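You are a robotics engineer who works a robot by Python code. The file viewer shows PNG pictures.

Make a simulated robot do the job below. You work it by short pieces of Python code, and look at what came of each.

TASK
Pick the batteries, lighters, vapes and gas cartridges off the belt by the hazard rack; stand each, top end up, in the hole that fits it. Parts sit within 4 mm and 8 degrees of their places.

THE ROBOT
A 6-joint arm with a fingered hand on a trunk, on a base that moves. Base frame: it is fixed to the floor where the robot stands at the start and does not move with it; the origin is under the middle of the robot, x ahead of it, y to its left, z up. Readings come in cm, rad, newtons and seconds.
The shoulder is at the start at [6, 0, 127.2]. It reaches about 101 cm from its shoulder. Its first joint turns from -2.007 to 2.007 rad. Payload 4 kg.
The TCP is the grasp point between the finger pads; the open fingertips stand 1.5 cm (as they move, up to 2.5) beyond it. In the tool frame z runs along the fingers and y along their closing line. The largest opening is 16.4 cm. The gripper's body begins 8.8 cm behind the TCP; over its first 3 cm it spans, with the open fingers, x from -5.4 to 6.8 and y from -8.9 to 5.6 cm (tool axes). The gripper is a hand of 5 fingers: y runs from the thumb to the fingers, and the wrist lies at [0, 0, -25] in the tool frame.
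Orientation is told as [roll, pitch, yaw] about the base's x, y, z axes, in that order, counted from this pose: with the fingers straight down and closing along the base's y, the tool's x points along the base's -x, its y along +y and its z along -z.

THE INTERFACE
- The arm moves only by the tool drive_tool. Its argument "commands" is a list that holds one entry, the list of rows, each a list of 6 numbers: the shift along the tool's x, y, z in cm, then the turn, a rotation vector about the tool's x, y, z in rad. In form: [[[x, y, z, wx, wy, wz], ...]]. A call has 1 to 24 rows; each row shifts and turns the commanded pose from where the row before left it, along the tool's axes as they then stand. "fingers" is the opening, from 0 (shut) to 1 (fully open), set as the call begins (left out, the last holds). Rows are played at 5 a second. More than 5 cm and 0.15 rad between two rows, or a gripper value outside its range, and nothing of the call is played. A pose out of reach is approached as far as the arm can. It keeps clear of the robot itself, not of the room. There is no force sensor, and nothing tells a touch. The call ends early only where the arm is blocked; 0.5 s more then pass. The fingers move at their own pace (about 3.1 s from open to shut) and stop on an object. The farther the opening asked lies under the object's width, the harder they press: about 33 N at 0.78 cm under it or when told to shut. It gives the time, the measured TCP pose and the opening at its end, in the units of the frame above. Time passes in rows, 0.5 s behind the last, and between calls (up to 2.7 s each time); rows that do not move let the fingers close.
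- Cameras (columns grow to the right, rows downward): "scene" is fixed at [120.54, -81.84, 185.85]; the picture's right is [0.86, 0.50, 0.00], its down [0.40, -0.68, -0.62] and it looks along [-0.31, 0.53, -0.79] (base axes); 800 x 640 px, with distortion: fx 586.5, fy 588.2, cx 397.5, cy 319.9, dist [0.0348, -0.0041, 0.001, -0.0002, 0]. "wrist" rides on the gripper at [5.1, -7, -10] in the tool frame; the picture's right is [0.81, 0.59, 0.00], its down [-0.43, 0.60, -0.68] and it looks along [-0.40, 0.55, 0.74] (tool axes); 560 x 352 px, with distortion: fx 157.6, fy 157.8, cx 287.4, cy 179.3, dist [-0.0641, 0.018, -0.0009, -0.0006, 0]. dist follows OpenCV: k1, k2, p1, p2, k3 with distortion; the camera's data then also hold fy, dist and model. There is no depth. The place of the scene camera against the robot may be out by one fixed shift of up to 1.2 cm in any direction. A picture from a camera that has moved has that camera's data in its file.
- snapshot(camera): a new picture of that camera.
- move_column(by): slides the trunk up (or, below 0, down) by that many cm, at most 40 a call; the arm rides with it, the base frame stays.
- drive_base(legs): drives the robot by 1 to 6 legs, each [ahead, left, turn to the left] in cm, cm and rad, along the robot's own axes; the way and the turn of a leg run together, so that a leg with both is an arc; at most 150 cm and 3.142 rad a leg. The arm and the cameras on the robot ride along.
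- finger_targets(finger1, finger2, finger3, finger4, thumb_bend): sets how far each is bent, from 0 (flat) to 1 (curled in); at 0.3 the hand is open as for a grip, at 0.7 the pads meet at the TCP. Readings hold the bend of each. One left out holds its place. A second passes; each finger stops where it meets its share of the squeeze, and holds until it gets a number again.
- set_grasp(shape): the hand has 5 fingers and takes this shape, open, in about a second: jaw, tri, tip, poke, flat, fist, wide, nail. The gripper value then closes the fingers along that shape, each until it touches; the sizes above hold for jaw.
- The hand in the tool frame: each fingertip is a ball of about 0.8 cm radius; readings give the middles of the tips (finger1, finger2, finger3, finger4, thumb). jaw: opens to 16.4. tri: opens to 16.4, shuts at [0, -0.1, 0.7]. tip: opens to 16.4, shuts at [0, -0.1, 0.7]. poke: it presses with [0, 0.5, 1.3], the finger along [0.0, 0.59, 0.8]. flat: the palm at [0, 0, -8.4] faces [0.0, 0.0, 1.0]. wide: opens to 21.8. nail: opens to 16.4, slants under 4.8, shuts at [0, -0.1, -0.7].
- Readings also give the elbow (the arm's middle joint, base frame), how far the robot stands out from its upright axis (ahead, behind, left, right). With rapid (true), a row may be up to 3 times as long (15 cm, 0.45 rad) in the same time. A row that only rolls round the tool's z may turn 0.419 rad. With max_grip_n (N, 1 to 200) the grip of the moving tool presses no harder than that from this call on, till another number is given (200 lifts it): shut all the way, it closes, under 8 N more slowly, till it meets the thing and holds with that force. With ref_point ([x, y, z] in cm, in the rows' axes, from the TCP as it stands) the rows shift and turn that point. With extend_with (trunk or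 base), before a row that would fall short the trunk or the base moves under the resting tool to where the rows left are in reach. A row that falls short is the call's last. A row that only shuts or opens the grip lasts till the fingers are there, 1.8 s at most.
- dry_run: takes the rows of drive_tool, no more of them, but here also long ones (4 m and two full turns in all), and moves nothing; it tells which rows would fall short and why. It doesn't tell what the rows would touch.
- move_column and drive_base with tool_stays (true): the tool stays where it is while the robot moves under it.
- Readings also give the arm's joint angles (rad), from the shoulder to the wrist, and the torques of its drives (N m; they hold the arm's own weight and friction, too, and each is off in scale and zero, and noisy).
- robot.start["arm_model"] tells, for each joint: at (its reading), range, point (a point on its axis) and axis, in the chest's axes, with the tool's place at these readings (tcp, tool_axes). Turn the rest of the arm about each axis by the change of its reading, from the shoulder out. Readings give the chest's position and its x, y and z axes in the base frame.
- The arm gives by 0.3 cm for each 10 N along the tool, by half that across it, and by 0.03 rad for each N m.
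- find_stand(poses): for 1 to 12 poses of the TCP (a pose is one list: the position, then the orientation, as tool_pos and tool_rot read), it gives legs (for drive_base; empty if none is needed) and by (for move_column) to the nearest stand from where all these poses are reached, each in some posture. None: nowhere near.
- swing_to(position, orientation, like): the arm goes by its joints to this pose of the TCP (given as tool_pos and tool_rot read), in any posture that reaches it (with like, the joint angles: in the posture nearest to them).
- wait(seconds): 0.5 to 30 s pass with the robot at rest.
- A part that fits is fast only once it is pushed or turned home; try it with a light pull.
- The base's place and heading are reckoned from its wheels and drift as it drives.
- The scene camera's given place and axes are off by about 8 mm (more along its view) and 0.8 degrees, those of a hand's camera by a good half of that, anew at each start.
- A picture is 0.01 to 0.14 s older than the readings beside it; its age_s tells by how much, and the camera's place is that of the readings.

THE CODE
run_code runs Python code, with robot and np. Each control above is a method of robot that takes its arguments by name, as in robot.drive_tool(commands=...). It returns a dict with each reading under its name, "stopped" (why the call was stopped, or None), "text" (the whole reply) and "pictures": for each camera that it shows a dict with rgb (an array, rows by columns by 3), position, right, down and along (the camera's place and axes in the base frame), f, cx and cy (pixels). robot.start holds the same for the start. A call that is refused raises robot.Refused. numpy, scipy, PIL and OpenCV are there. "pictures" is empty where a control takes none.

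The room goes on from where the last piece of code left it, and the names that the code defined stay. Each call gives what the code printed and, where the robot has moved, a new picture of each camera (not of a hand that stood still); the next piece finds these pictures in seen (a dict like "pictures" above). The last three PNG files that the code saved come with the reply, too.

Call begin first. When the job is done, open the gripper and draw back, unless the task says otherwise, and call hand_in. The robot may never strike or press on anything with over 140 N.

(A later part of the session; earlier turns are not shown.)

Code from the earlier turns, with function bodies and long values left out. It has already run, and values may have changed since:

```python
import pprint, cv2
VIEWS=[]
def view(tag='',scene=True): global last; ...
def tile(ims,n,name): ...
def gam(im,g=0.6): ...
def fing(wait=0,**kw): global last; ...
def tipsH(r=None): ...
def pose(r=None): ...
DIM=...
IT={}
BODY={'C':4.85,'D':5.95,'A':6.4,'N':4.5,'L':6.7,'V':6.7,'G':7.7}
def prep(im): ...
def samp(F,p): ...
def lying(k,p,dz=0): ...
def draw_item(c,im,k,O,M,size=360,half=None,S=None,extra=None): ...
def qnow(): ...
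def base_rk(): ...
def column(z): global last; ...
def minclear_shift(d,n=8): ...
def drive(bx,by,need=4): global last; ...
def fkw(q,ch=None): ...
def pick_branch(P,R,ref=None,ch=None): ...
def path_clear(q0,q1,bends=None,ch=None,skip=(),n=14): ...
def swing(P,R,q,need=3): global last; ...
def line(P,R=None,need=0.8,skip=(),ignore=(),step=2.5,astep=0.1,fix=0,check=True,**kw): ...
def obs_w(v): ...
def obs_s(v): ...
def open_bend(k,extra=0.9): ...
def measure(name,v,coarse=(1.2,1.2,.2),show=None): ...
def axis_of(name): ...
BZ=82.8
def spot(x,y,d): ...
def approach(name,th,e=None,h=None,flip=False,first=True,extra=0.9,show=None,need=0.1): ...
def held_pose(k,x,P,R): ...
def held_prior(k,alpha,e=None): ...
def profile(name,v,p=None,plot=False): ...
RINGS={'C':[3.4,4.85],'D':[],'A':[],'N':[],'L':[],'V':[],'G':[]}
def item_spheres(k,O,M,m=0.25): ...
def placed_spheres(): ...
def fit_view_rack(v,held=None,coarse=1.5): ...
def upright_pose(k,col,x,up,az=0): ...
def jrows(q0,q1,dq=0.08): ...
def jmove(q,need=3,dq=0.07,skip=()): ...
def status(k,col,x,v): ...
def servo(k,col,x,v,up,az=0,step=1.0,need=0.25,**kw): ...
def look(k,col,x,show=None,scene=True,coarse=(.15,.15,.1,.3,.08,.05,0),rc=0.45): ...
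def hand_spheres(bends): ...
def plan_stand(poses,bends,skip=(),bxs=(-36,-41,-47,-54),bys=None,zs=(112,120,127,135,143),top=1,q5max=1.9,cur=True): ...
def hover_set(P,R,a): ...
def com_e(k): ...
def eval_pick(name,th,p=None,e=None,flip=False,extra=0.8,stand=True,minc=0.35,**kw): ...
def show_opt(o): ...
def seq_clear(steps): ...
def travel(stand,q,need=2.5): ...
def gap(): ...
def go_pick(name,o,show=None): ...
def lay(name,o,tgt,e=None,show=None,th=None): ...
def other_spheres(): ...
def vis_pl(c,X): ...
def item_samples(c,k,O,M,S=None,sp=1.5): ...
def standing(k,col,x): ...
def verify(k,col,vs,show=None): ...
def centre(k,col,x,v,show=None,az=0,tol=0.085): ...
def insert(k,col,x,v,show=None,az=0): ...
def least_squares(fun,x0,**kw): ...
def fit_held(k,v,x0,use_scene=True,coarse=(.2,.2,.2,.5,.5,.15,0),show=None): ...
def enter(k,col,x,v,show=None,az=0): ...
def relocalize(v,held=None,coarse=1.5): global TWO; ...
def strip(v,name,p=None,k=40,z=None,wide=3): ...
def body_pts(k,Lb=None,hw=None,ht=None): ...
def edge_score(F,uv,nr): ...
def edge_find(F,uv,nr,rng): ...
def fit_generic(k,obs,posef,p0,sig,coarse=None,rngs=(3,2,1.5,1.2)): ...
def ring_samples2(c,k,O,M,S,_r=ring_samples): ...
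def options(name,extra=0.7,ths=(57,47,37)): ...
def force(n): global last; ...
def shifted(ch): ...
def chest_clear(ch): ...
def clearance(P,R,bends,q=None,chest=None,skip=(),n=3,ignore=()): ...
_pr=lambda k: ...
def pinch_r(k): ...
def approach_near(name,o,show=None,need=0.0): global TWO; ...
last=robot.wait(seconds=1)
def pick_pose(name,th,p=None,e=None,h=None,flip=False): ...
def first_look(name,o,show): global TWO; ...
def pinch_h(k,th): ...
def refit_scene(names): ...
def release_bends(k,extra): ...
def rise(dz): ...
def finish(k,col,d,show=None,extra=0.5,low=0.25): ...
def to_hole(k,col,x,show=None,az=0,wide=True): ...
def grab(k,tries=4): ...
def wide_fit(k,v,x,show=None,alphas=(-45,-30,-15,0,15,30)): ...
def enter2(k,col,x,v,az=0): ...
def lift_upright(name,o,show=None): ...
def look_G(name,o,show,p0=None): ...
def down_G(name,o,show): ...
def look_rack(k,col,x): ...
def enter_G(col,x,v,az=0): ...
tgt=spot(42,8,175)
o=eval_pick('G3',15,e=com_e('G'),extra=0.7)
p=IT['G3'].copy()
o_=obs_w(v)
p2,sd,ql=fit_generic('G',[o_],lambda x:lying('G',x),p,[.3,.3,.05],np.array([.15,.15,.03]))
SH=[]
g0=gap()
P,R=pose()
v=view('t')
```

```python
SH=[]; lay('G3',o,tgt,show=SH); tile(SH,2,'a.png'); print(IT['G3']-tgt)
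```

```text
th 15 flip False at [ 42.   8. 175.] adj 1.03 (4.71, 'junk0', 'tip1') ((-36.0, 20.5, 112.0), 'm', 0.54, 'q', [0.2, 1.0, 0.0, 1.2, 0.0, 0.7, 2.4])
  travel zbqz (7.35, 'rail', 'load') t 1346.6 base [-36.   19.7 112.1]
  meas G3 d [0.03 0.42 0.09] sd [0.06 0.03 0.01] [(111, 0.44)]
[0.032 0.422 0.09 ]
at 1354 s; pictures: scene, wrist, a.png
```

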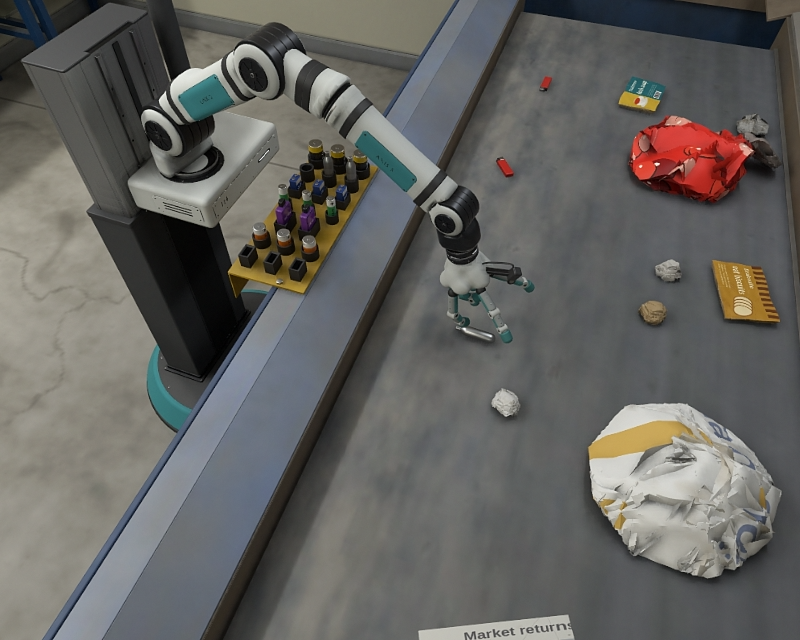

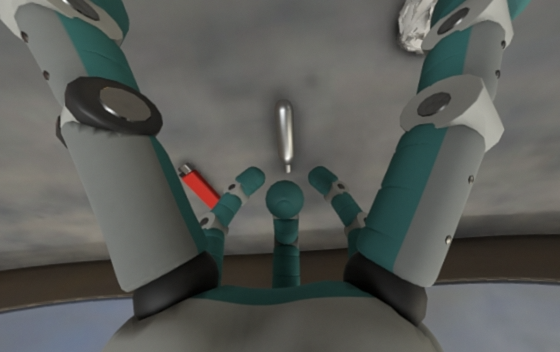

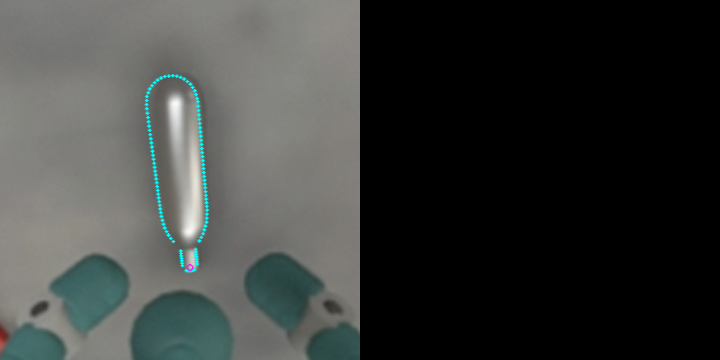

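```python
o=eval_pick('G3',55,extra=0.7); show_opt(o)
SH=[]; travel(o['st']['stand'],o['st']['Q'][-1]); look_G('G3',o,SH); tile(SH,2,'a.png')
```

```text
th 55 flip False at [  42.    8. -180.] adj 0.52 (3.22, 'rail', 'wrist') ((-36.0, 19.7, 143.0), 'm', 0.37, 'q', [0.2, 1.7, 0.0, 1.2, -0.3, -0.6, 2.6])
  travel zqz (5.58, 'G3', 'tip4') t 1363.1 base [-35.9  19.7 142.7]
  G fit [ 0.21 -0.16 -0.07] [(90, 0.7), (99, 0.64)]
at 1366 s; pictures: scene, wrist, a.png
```

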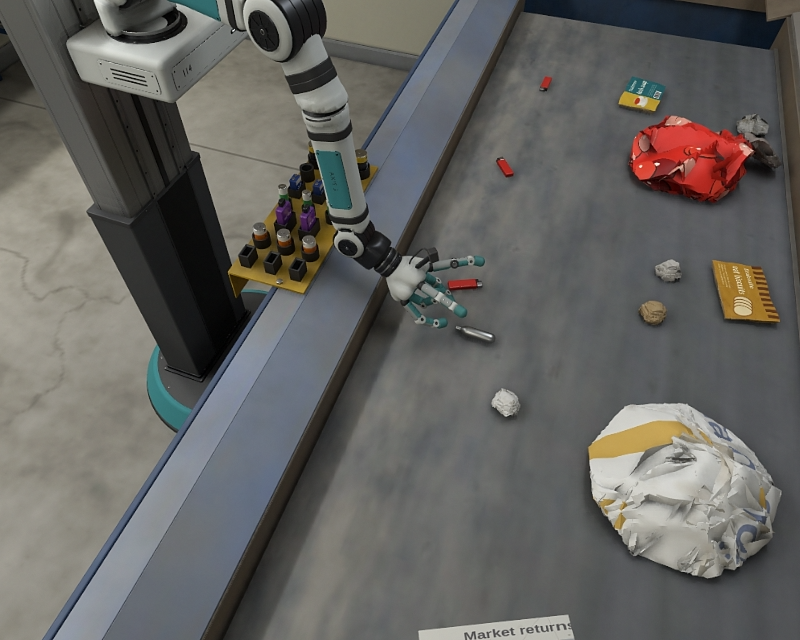

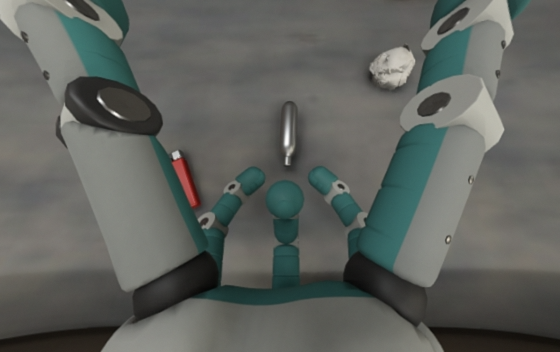

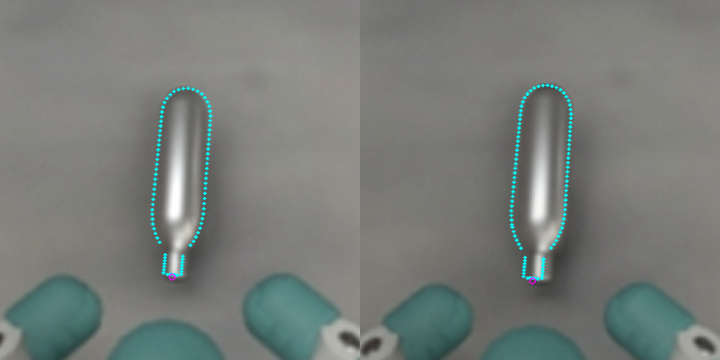

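```python
va=view('G3'); robot.wait(seconds=2); vb=view('G3')
p=IT['G3'].copy(); p[2]+=0.04; p[:2]+=0.15*np.array([-np.sin(p[2]),np.cos(p[2])])
SH=[]
for v_ in (va,vb):
    o_=obs_w(v_); SH.append(draw_item(*o_[:2],'G',*lying('G',p),500,S=o_[2]))
tile(SH,2,'a.png')
```

```text
at 1368 s; pictures: scene, wrist, a.png
```

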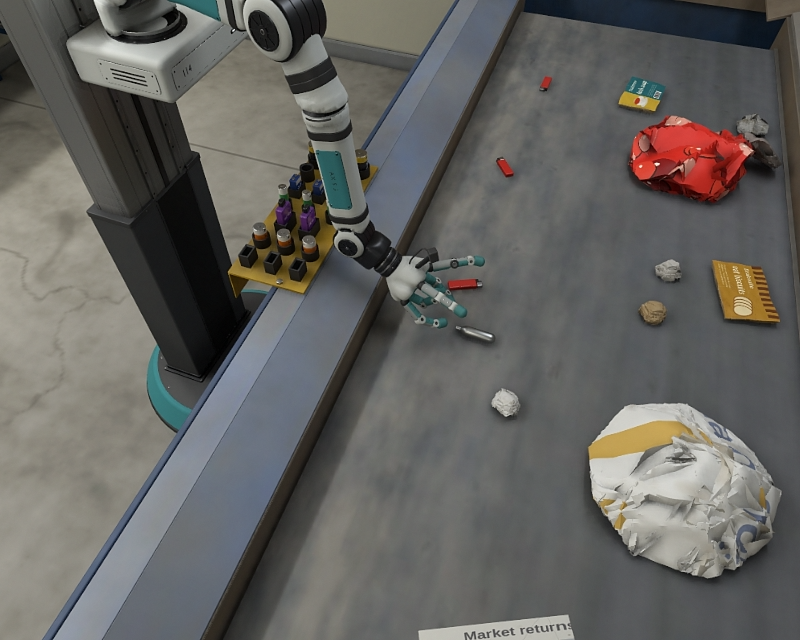

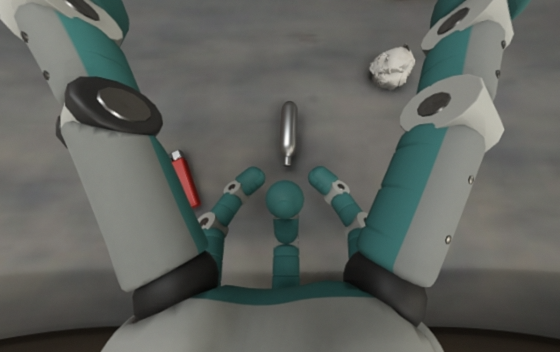

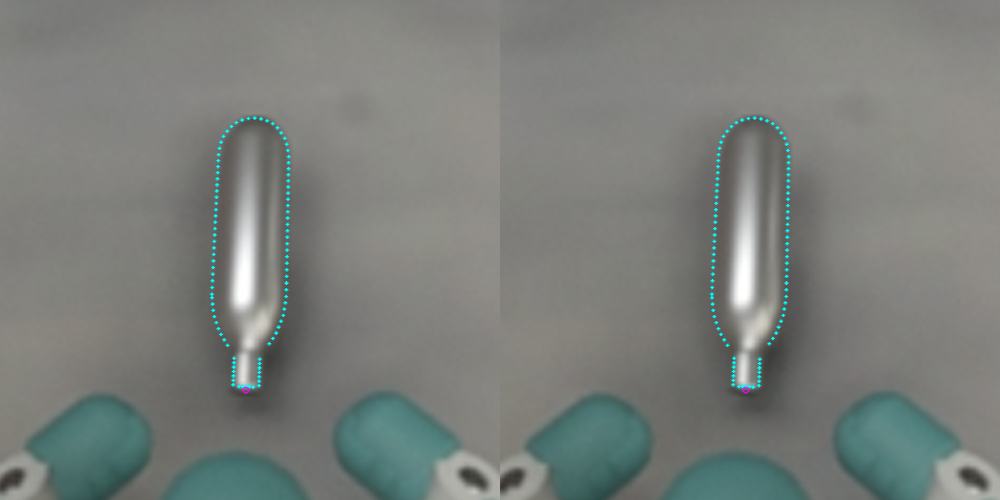

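```python
IT['G3']=p; SH=[]; down_G('G3',o,SH); grab('G'); x=lift_upright('G3',o,SH); tile(SH,2,'a.png')
b2,b4=release_bends('G',0.5); Bo=[0,b2,1,b4,0]
for az in (140,150,160,180,-160,-150): print(az,clearance(*upright_pose('G',-1,x,0.3,az),Bo,n=3))
```

```text
(array([ 0.02, -0.1 ,  0.01]), array([0.003, 0.   , 0.001]))
  pinch gap 3.38 (item 2.20) [-0.43  1.64  0.84 -0.5  -1.74  1.02] tip heights [1.32 1.17]
  travel zqz (8.81, 'belt', 'load') t 1383.3 base [-35.9  19.7 142.7]
  held [-0.66 -0.04  0.69  5.66] [32.3  1.7 -0. ] [(74, 0.8)]
140 [(1.38, 'itD-1', 'f2.2'), (1.82, 'plate', 'tip1'), (1.92, 'itD0', 'f2.2')]
150 [(0.88, 'itD-1', 'f2.2'), (1.87, 'itN-1', 'f4.2'), (2.03, 'slG-1', 'tip2')]
160 [(0.5, 'itD-1', 'f2.2'), (1.68, 'itN-1', 'f4.2'), (2.03, 'slG-1', 'tip2')]
180 [(0.26, 'itD-1', 'f2.2'), (1.57, 'itN-1', 'f4.2'), (2.03, 'slG-1', 'tip2')]
-160 [(0.64, 'itD-1', 'f2.2'), (1.7, 'itN-1', 'f4.2'), (2.03, 'slG-1', 'tip2')]
-150 [(1.04, 'itD-1', 'f2.2'), (1.91, 'itN-1', 'f4.2'), (2.03, 'slG-1', 'tip2')]
at 1383 s; pictures: scene, wrist, a.png
```

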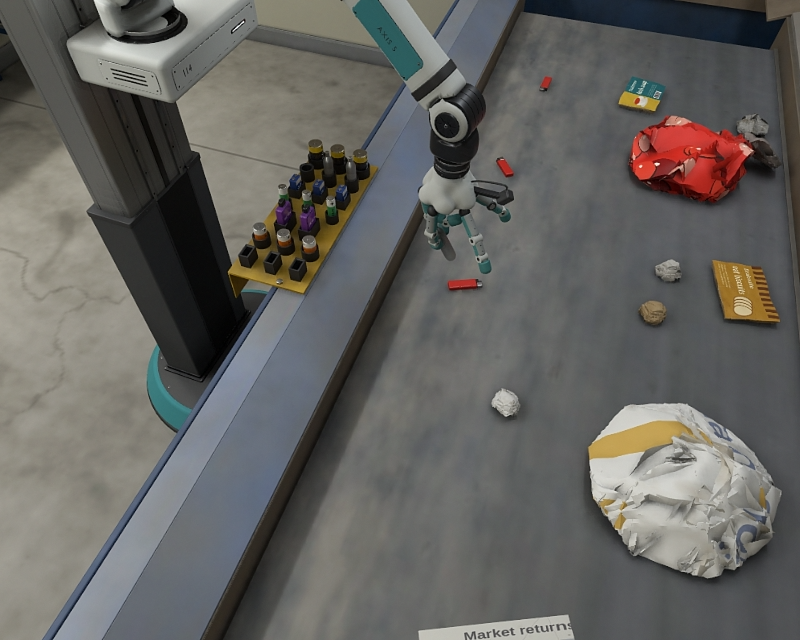

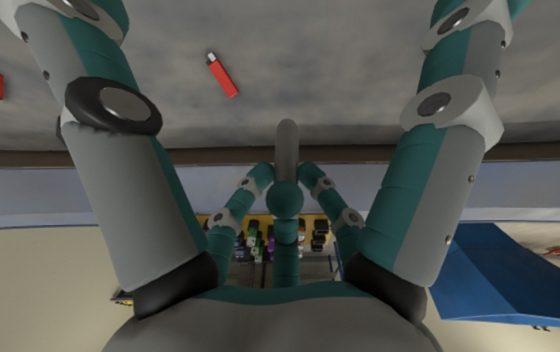

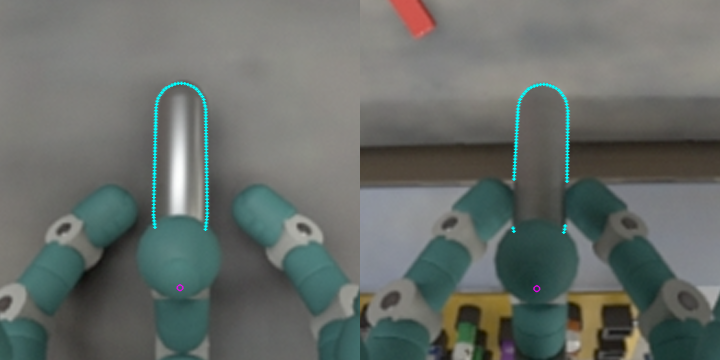

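```python
az=-152; SH=[]; v,x,d,ax=to_hole('G',-1,x,SH,az=az); tile(SH,2,'a.png')
```

```text
stand (-75.0, 13.1, 108.0) 0.4 [(1.21, 'itD-1', 'f2.2'), (1.9, 'slG-1', 'tip2')]
  travel zqbz (2.5, 'itG0', 'load') t 1402.7 base [-75.8  13.2 107.9]
  rack dv [ 0.78 -0.36 -0.05 -0.06  0.05 -1.46] n 187 med 0.11
  bottom vs hole [ 0.56 -0.57  9.19] tilt deg [-0.2  0.1]
at 1404 s; pictures: scene, wrist, a.png
```

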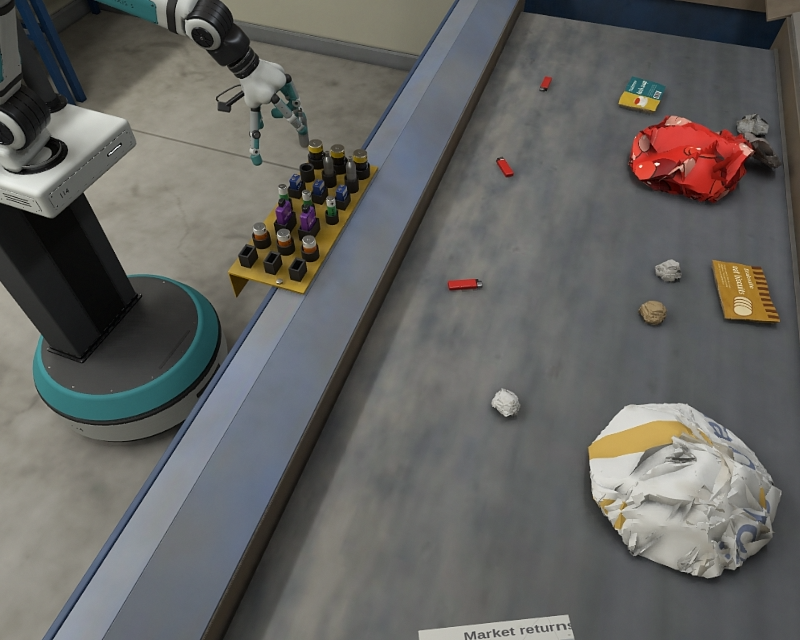

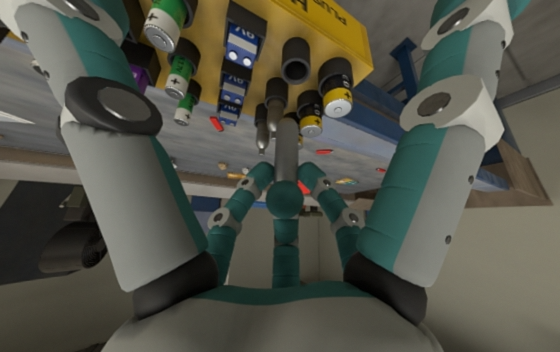

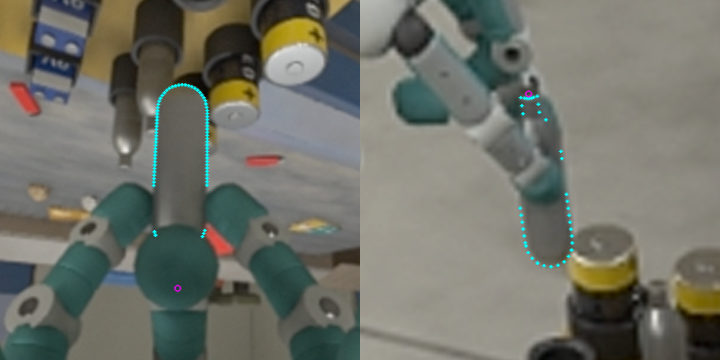

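```python
servo('G',-1,x,v,6.5,az); v,d=look_rack('G',-1,x); v,d=enter_G(-1,x,v,az)
```

```text
bottom vs hole [ 0.13 -0.08  6.41] tilt deg [-0.1  0.2] 
  bottom vs hole [-0.03  0.15  3.85] tilt deg [ 0.3 -0.3] 
  bottom vs hole [0.09 0.01 3.37] tilt deg [-0.5  0.1] 
  bottom vs hole [-0.05 -0.01  1.56] tilt deg [ 0.5 -0.1] 
  tips moved 0.00
at 1409 s; pictures: scene, wrist, b.png
```

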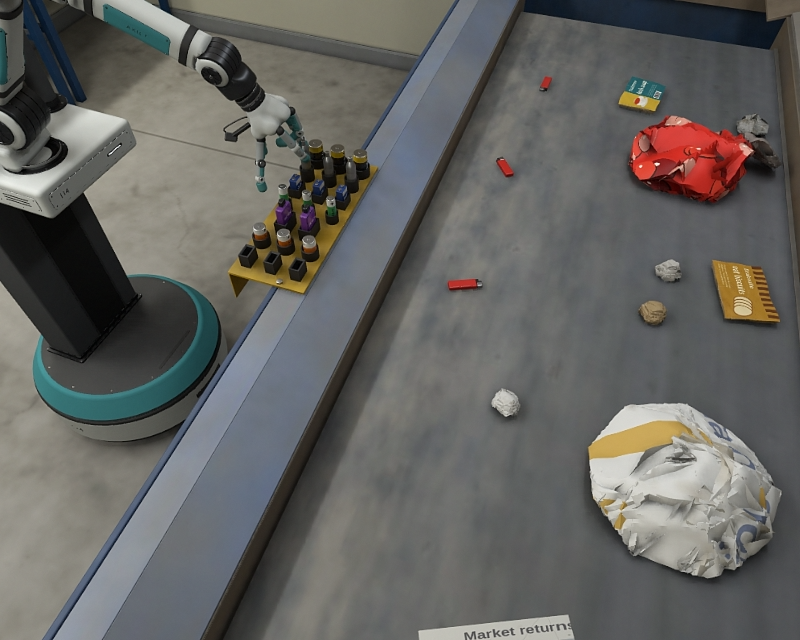

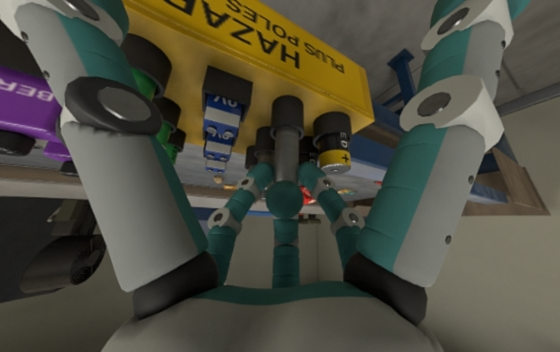

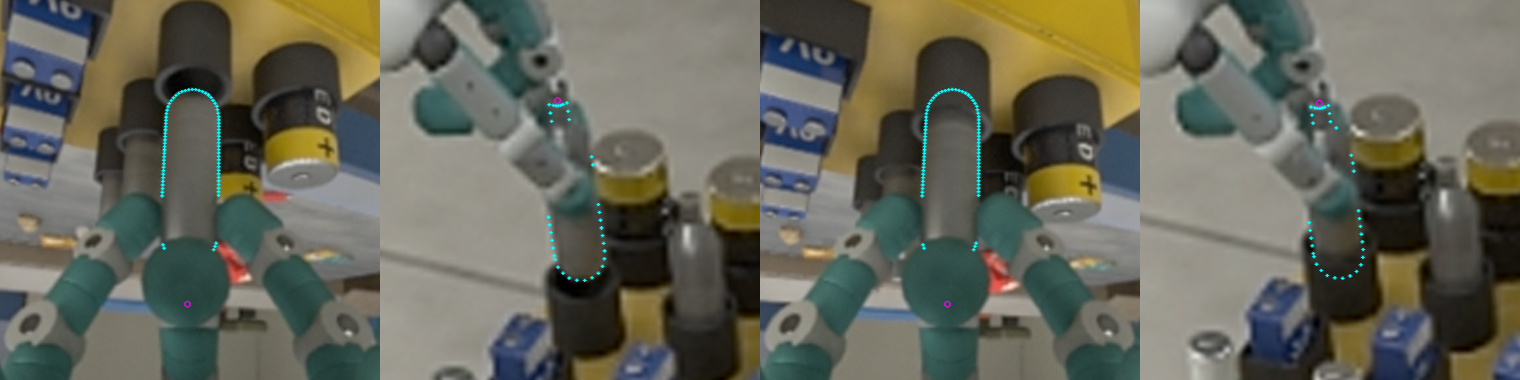

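```python
SH=[]; finish('G',-1,d,SH); tile(SH,2,'a.png')
```

```text
release at up 0.26 [(1.18, 'itD-1', 'f2.2')]
  STANDS G -1 offset [-0.01  0.02  0.41] tilt [ 0.8 -0.4] [(71, 0.83), (34, 1.0)]
at 1415 s; pictures: scene, wrist, a.png
```

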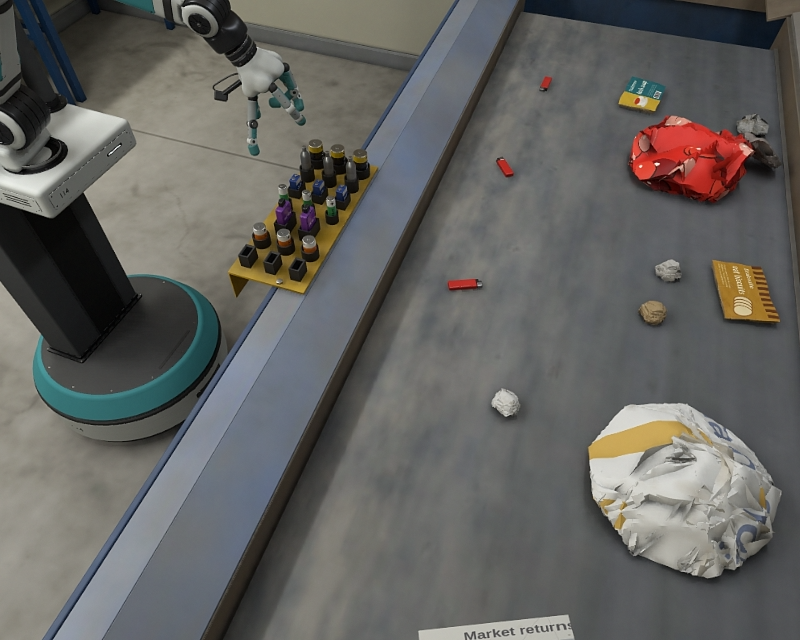

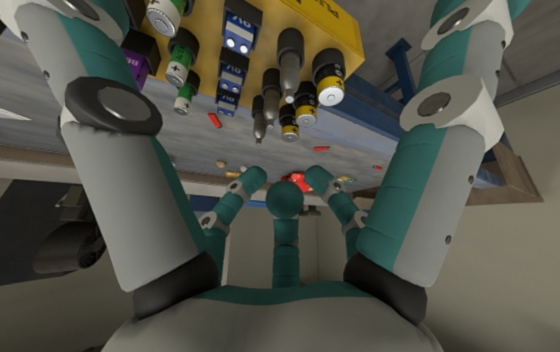

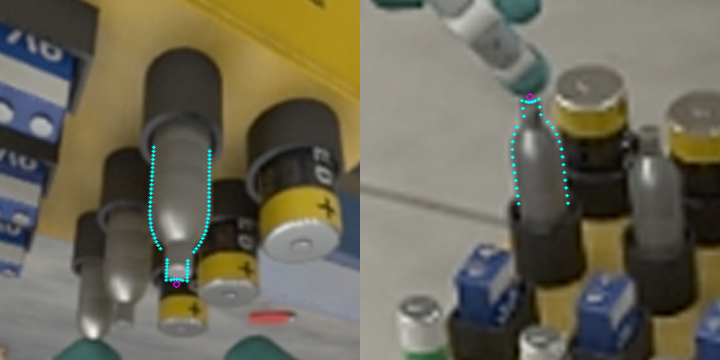

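```python
idx=[i for i,v_ in enumerate(VIEWS) if v_['tag'] in('G2','G3')]; print(idx)
ims=[strip(va,'G3',p=p)]
pG3=p.copy()
# vertical look at G3 original position
for i in idx:
    v_=VIEWS[i]; print(i,v_['tag'],v_['P'].round(1),np.degrees(np.arccos(-v_['R'][2,2])).round(0))
```

```text
[228, 229, 230, 231, 232, 233, 234, 235, 241, 242, 243, 244, 246, 247, 248, 249, 250, 251, 252]
228 G2 [ 86.9 -29.3  92.1] 30.0
229 G2 [ 87.4 -28.8  89.7] 30.0
230 G2 [ 93.  -27.8  85. ] 30.0
231 G2 [95.2 -5.1 92.3] 30.0
232 G2 [88.7 -5.7 91.9] 55.0
233 G2 [89.5 -5.7 89.3] 55.0
234 G2 [94.9 -4.9 84.9] 55.0
235 G2 [ 86.9  -3.9 109.4] 0.0
241 G3 [103.3 -54.4  92. ] 15.0
242 G3 [102.9 -55.3  89.4] 15.0
243 G3 [102.9 -55.3  89.4] 15.0
244 G3 [ 99.9 -59.6  85.1] 15.0
246 G3 [95.1 -5.1 91.7] 15.0
247 G3 [89.  -6.1 91.8] 55.0
248 G3 [89.6 -6.1 89.5] 55.0
249 G3 [89.6 -6.1 89.5] 55.0
250 G3 [89.6 -6.1 89.5] 55.0
251 G3 [95.2 -5.2 84.9] 55.0
252 G3 [ 87.1  -6.  109.7] 1.0
at 1415 s; pictures: none, as the robot has not moved
```

```python
IT['Gx']=pG3
ims=[strip(VIEWS[229],'Gx',p=np.array([92.175,-27.87,-2.91]),k=60),strip(VIEWS[243],'Gx',p=np.array([100.45,-58.85,1.067]),k=60),strip(VIEWS[246],'Gx',p=pG3,k=60),strip(va,'Gx',p=pG3,k=60)]
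IT.pop('Gx'); tile(ims,2,'a.png')
```

```text
at 1415 s; pictures: a.png
```

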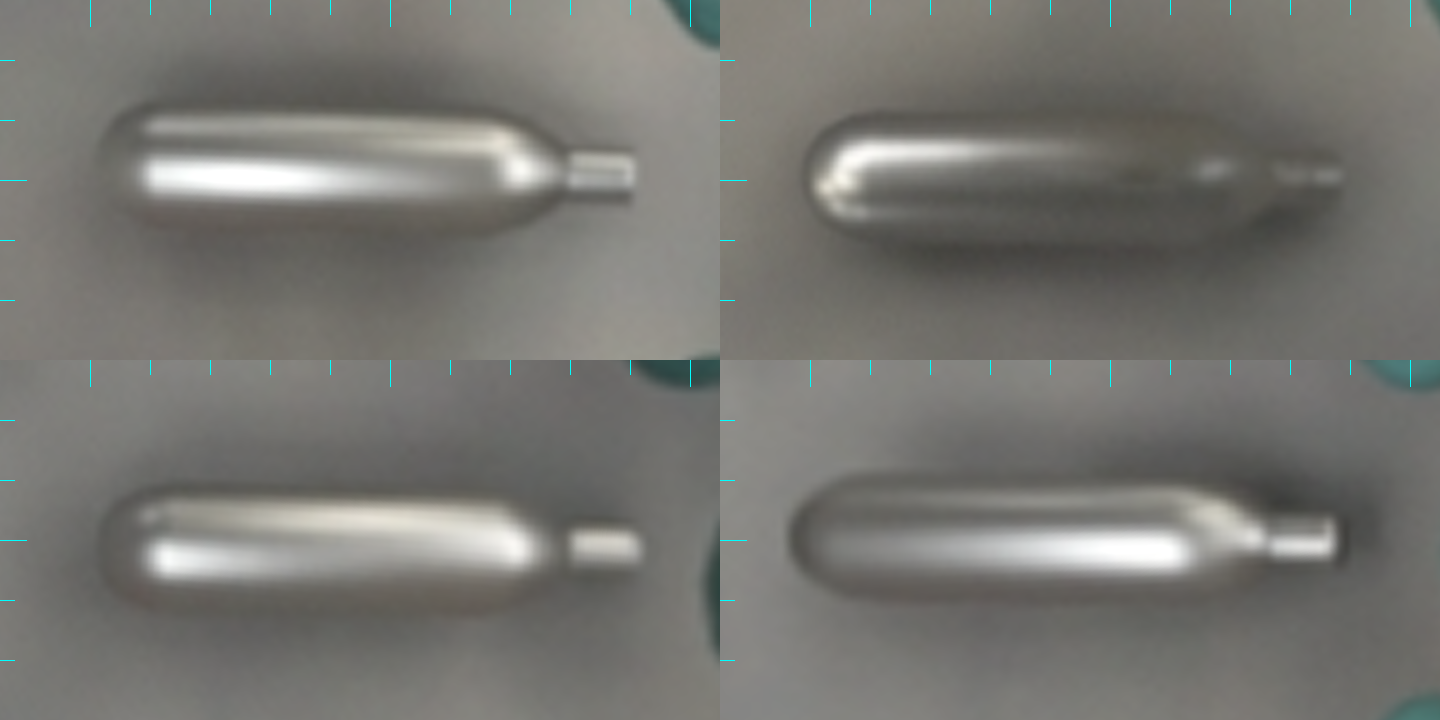

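```python
for nm in('L1','L2'):
    for th in (55,45): show_opt(eval_pick(nm,th,extra=0.7))
o=eval_pick('L2',55,extra=0.7)
SH=[]; vs=first_look('L2',o,SH); tile(SH,2,'a.png')
```

```text
th 55 flip False at [ 38. 114. -93.] adj 0.37 (11.59, 'rail', 'tip5') ((-30.0, 53.3, 112.0), 'm', 0.44, 'q', [-0.6, 1.4, 0.0, 0.7, 1.2, 0.8, 0.8])
  th 45 flip False at [ 38. 114. -93.] adj 0.52 (11.41, 'rail', 'tip5') ((-30.0, 56.3, 112.0), 'm', 0.48, 'q', [-0.6, 1.3, 0.0, 0.8, 0.9, 0.8, 1.0])
  th 55 flip False at [ 35.  68. 126.] adj 0.37 (3.27, 'rail', 'palm') ((-41.0, 60.9, 135.0), 'm', 0.42, 'q', [-0.4, 1.6, 0.0, 0.9, -1.3, 1.0, -1.4])
  th 45 flip False at [ 35.  68. 126.] adj 0.52 (4.63, 'rail', 'palm') ((-30.0, 45.5, 143.0), 'm', 0.42, 'q', [-0.7, 1.8, 0.0, 0.7, -1.0, 1.0, -1.4])
  travel zbqz (7.69, 'itA-1', 'tip5') t 1427.2 base [-39.8  61.4 135.1]
  meas L2 d [0.23 0.3  0.02] sd [0.06 0.05 0.01] [(64, 0.97)]
  meas L2 d [-0.03  0.03 -0.01] sd [0.04 0.04 0.01] [(74, 0.99)]
[[(-0.04, 36), (6.28, 57), (6.7, 84), (7.76, 56)], [(-0.06, 50), (6.62, 97), (7.74, 78), (8.64, 25)]]
at 1430 s; pictures: scene, wrist, b.png, a.png
```

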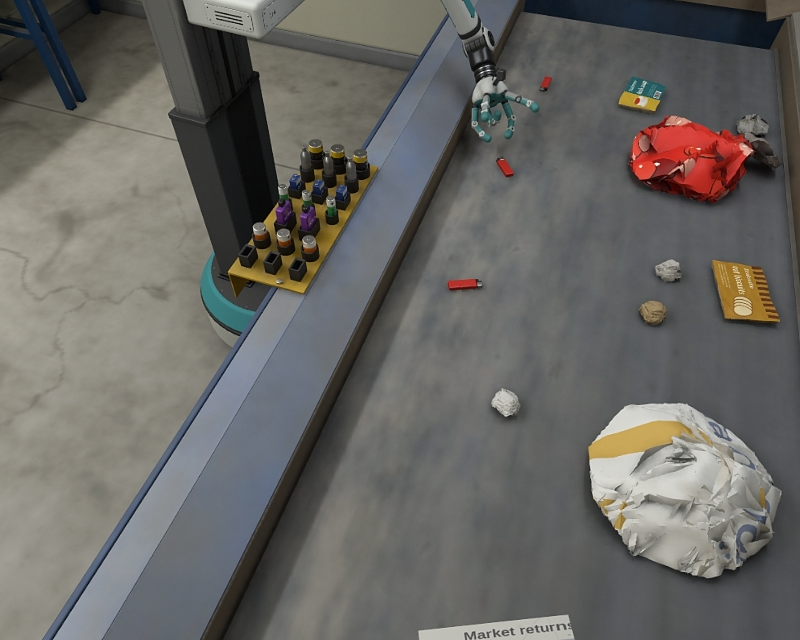

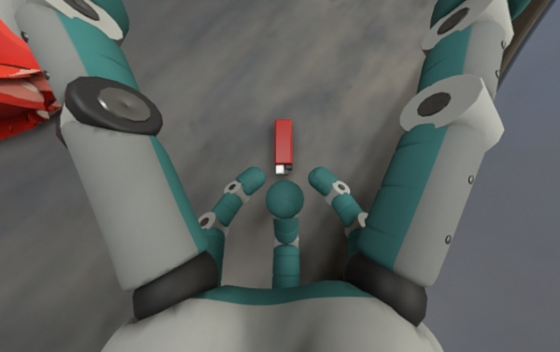

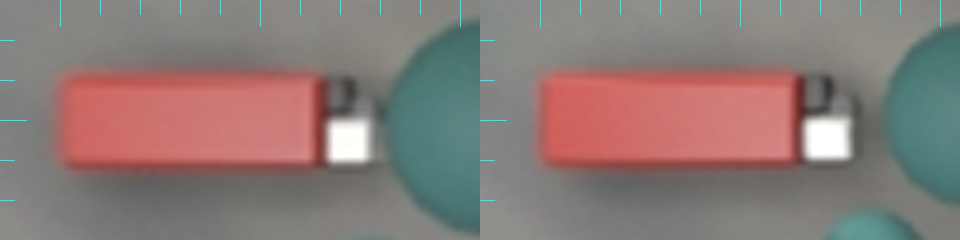

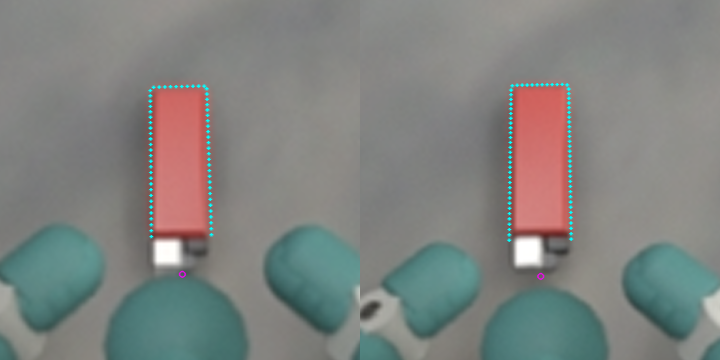

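```python
DIM['L']=(7.8,1.2,0.6,2.3); BODY['L']=6.57; RINGS['L']=[6.55]
for nm in('L1','L2','L3'): IT[nm][:2]-=0.1*axis_of(nm)[:2]
force(14)
SH=[]; d,ql=approach('L2',55,extra=0.7,show=SH,need=0.0,first=False); tile(SH,2,'a.png')
P,R=pose(); print((P+np.array(last['fingertips'])[[1,3]]@R.T)[:,2]-BZ)
```

```text
  meas L2 d [-0.05 -0.11 -0.  ] sd [0.03 0.03 0.01] [(93, 0.95)]
  meas L2 d [-0.01 -0.02 -0.  ] sd [0.03 0.03 0.01] [(107, 0.96)]
  off (along,across,z) [-0.06  0.03 -0.14] yaw -0.002 q [-0.45  1.61  0.    0.92 -1.33  0.97 -1.39]
[1.007 1.083]
at 1434 s; pictures: scene, wrist, a.png
```

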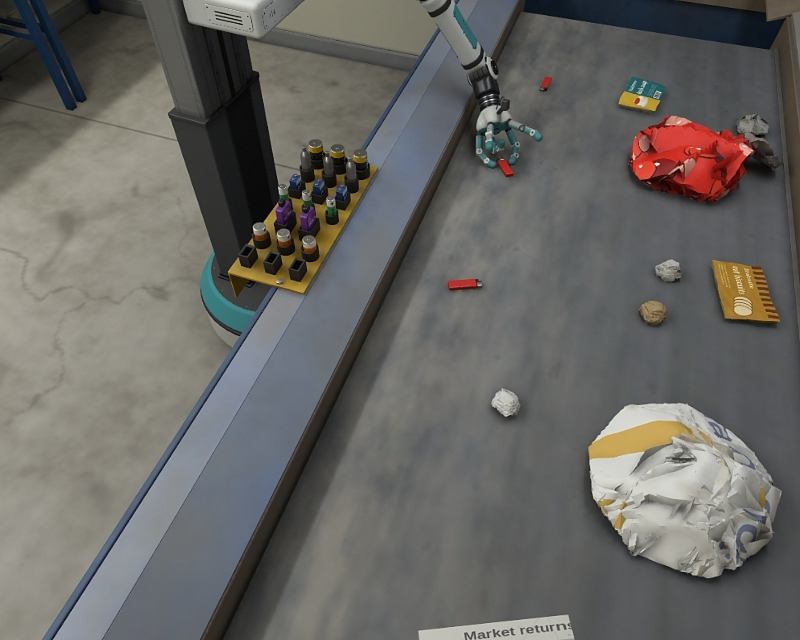

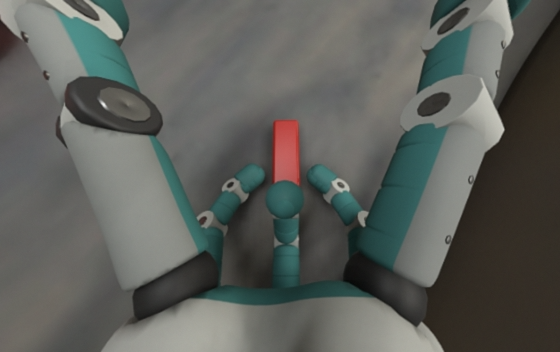

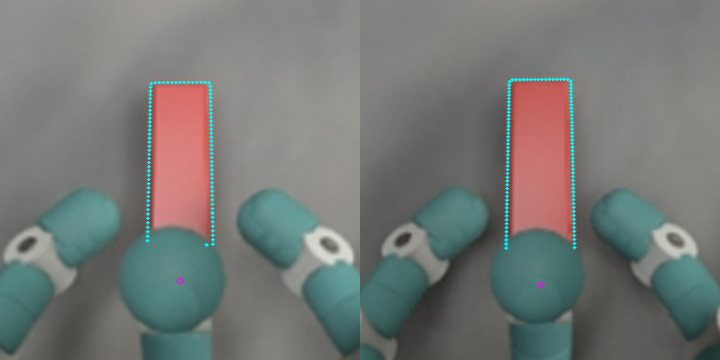

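```python
print(tipsH()[[1,3]].round(2)); grab('L')
```

```text
[[-0.62  2.54  0.64]
 [-0.51 -2.87  0.62]]
  pinch gap 3.61 (item 2.40) [-0.4   1.69  0.67 -0.4  -1.92  0.83] tip heights [1.21 1.13]
at 1437 s; pictures: scene, wrist
```

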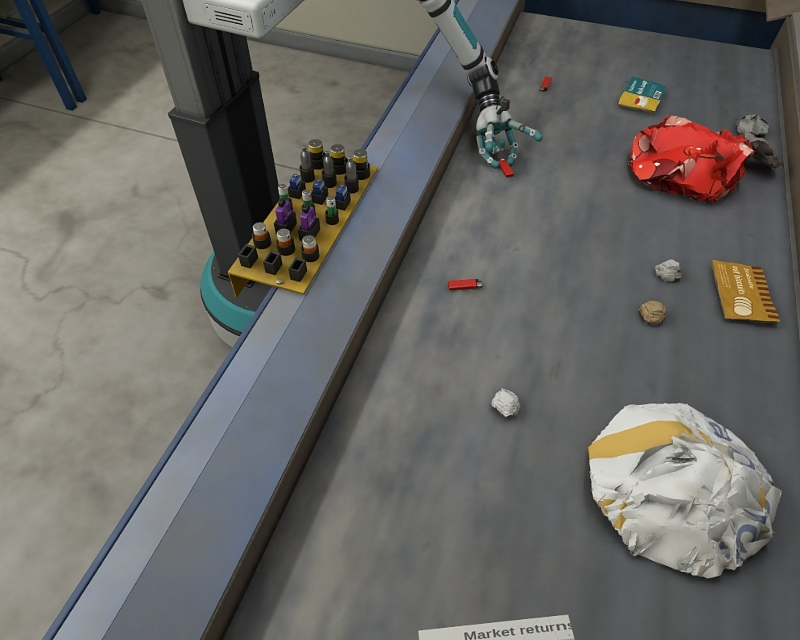

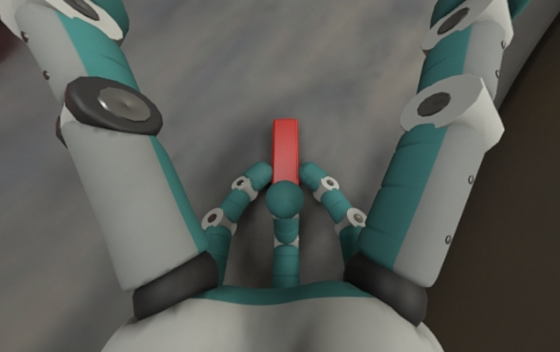

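```python
v0=view('L'); g0=gap(); P,R=pose(); line(P+[0,0,1.5],check=False,step=0.5); v1=view('L'); g1=gap(); robot.wait(seconds=2); v2=view('L'); print(g0,g1,gap(),tipsH()[[1,3]].round(2))
tile([cv2.resize(gam(v_['w']['rgb'],.8)[105:225,225:345],None,fx=4,fy=4,interpolation=cv2.INTER_CUBIC) for v_ in(v0,v1,v2)],3,'a.png')
```

```text
3.6143122109578147 3.8407719875849757 3.8407719875849757 [[-0.58  1.77  0.88]
 [-0.6  -2.07  1.01]]
at 1440 s; pictures: scene, wrist, a.png
```

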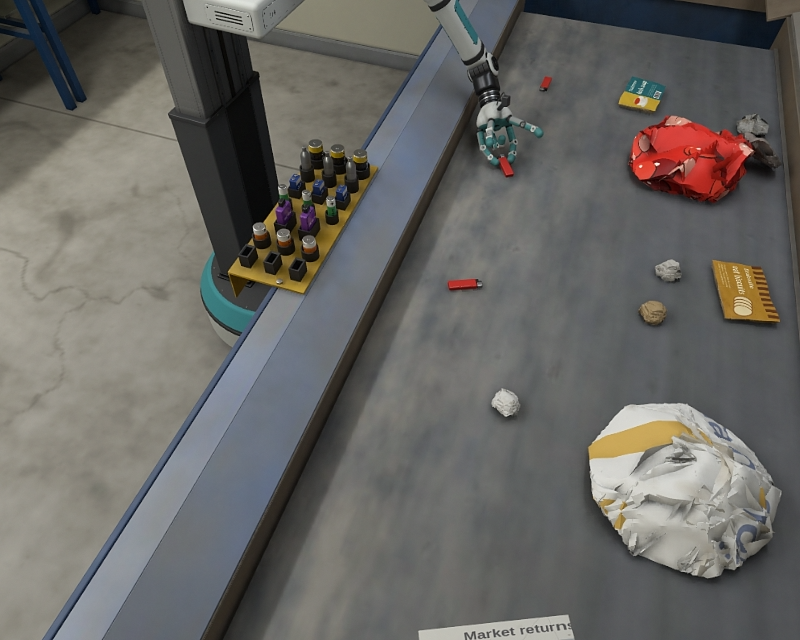

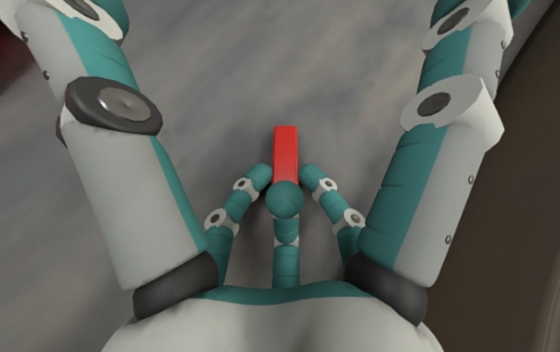

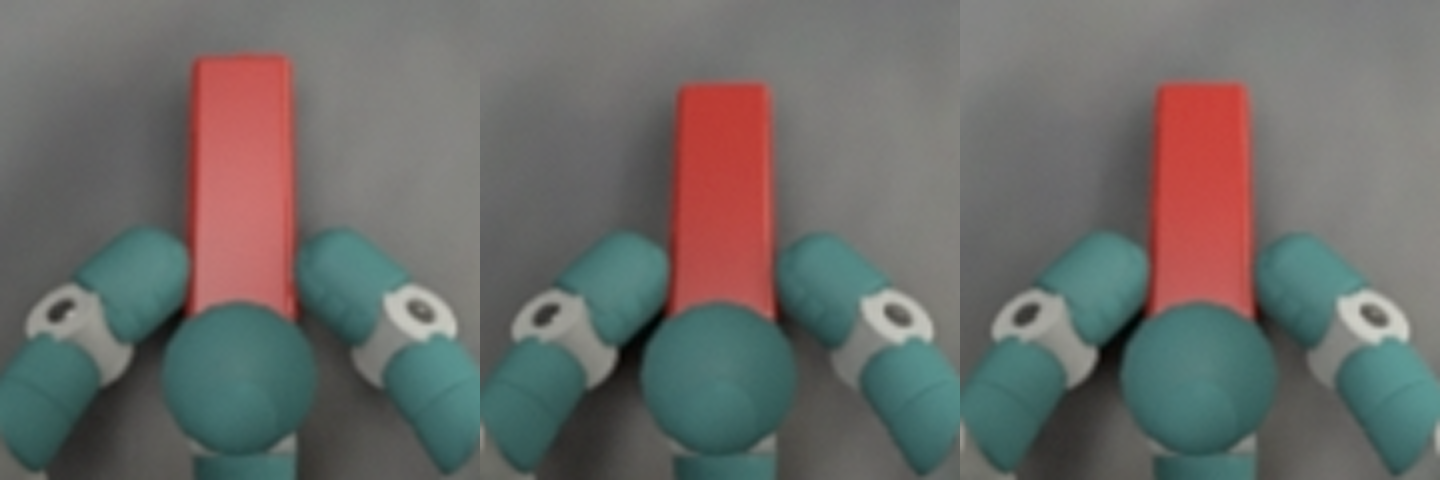

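```python
print(last['bend']); fing(0.8,finger2=0.74,finger4=0.74); print(gap(),tipsH()[[1,3]].round(2),last['bend']); v3=view('L')
P,R=pose(); line(P+[0,0,1.5],check=False,step=0.5); v4=view('L'); print(gap(),tipsH()[[1,3]].round(2))
tile([cv2.resize(gam(v_['w']['rgb'],.8)[105:225,225:345],None,fx=4,fy=4,interpolation=cv2.INTER_CUBIC) for v_ in(v2,v3,v4)],3,'a.png')
```

```text
[0.0, 0.64, 1.0, 0.62, 0.0]
3.5864411478222893 [[-0.48  1.69  0.81]
 [-0.61 -1.89  0.94]] [0.0, 0.65, 1.0, 0.63, 0.0]
3.5864411478222893 [[-0.48  1.69  0.81]
 [-0.61 -1.89  0.94]]
at 1443 s; pictures: scene, wrist, a.png
```

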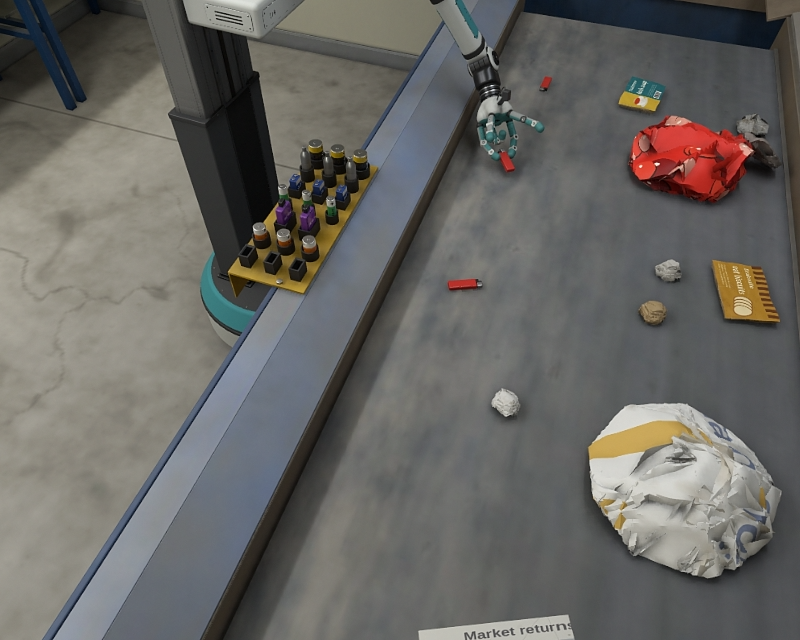

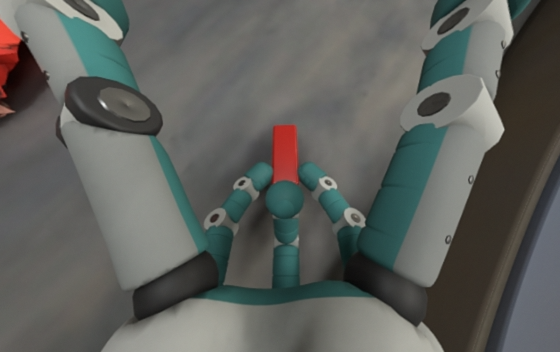

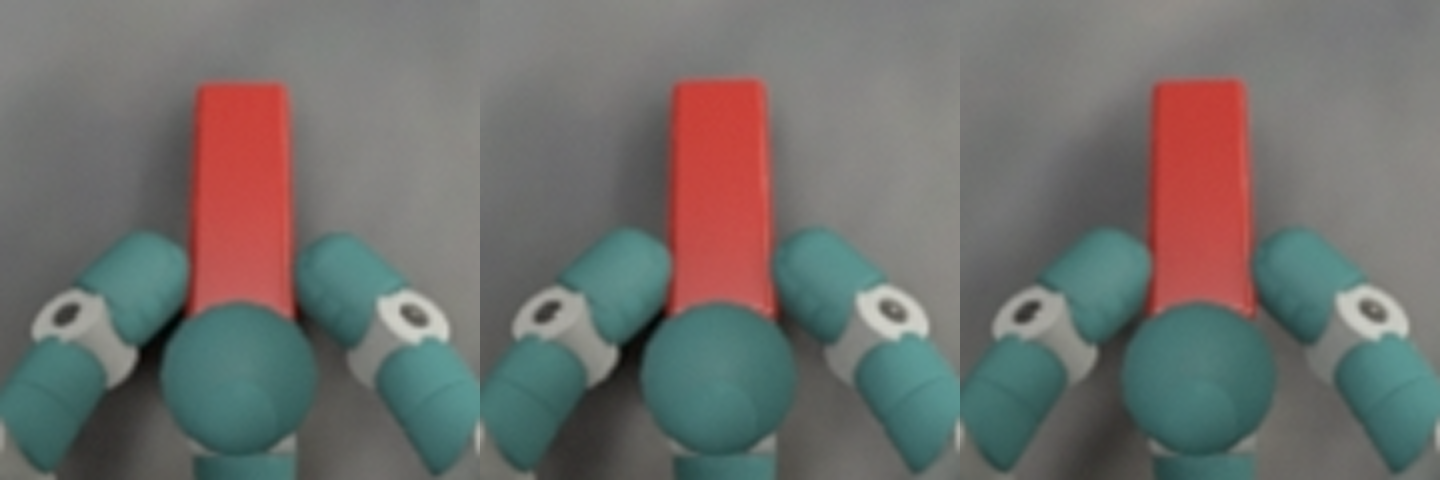

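```python
SH=[]; x=lift_upright('L2',o,SH); tile(SH,1,'a.png'); print(gap())
b2,b4=release_bends('L',0.5); Bo=[0,b2,1,b4,0]
for col in (-1,0,1):
    for az in (0,180): print(col,az,clearance(*upright_pose('L',col,x,0.3,az),Bo,n=3))
```

```text
travel zqz (8.16, 'rail', 'tip1') t 1459.7 base [-39.8  61.2 135.1]
  held [-0.92 -0.05  0.74  5.99] [20.1 -1.7  0.6] [(82, 0.91)]
3.4776034034514467
-1 0 [(-0.92, 'itC1', 'f5.2'), (1.04, 'slC1', 'tip5'), (1.27, 'itC-1', 'f4.2')]
-1 180 [(1.54, 'itC-1', 'f2.2'), (2.36, 'slL-1', 'tip4'), (3.48, 'slC-1', 'tip2')]
0 0 [(1.27, 'itC0', 'f4.2'), (2.36, 'slL0', 'tip4'), (2.58, 'itC1', 'f5.2')]
0 180 [(1.54, 'itC0', 'f2.2'), (2.36, 'slL0', 'tip4'), (2.57, 'itC-1', 'f1.2')]
1 0 [(1.27, 'itC1', 'f4.2'), (2.36, 'slL1', 'tip4'), (3.3, 'slC1', 'tip4')]
1 180 [(-0.72, 'itC-1', 'f1.2'), (1.45, 'slC-1', 'tip1'), (1.54, 'itC1', 'f2.2')]
at 1460 s; pictures: scene, wrist, a.png
```

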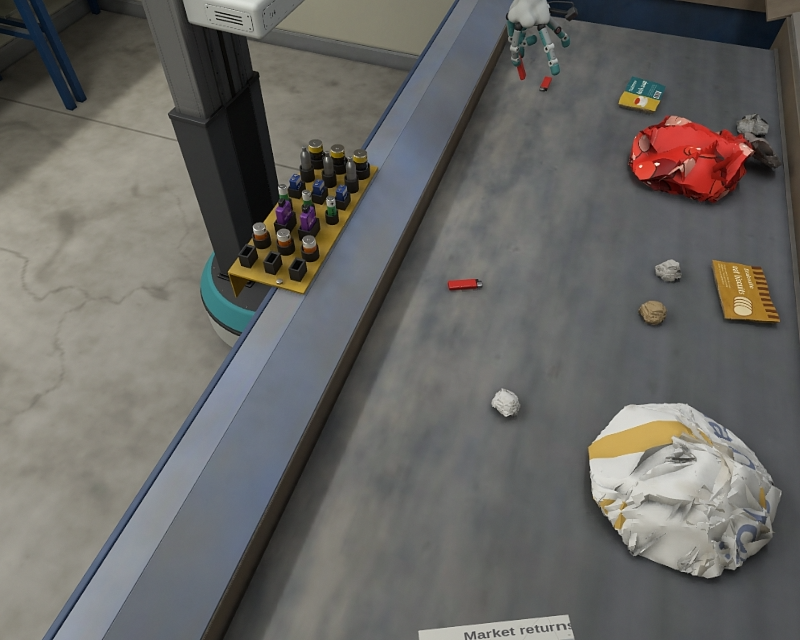

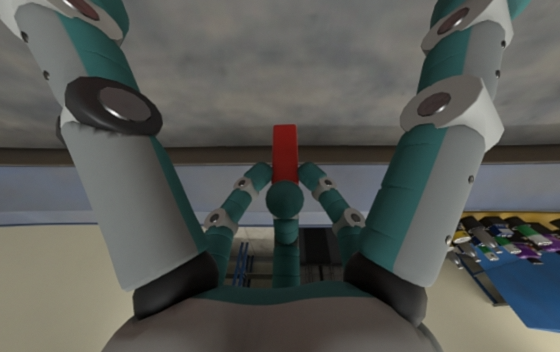

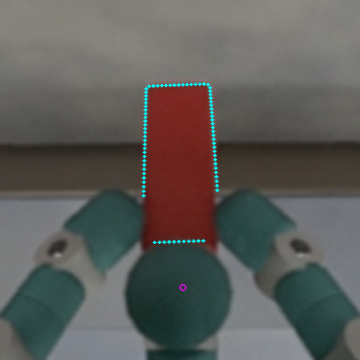

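```python
az=0; SH=[]; v,x,d,ax=to_hole('L',0,x,SH,az=az); tile(SH,2,'a.png'); print(x[:4].round(2),np.degrees(x[4:]).round(1),gap())
```

```text
stand (-48.0, 5.0, 143.0) 0.42 [(1.57, 'itC0', 'f4.2'), (2.22, 'slL0', 'tip4')]
  travel zbqz (6.97, 'itC0', 'load') t 1467.6 base [-48.7   5.1 142.9]
  rack dv [ 0.33 -0.93  0.12 -0.02  0.06 -0.99] n 160 med 0.09
  bottom vs hole [ 0.66 -0.97  6.65] tilt deg [-0.9 -0.6] yaw 0.0
[-0.74 -0.04  0.67  5.9 ] [21.1 -2.4  1. ] 3.4776034034514467
at 1469 s; pictures: scene, wrist, a.png
```

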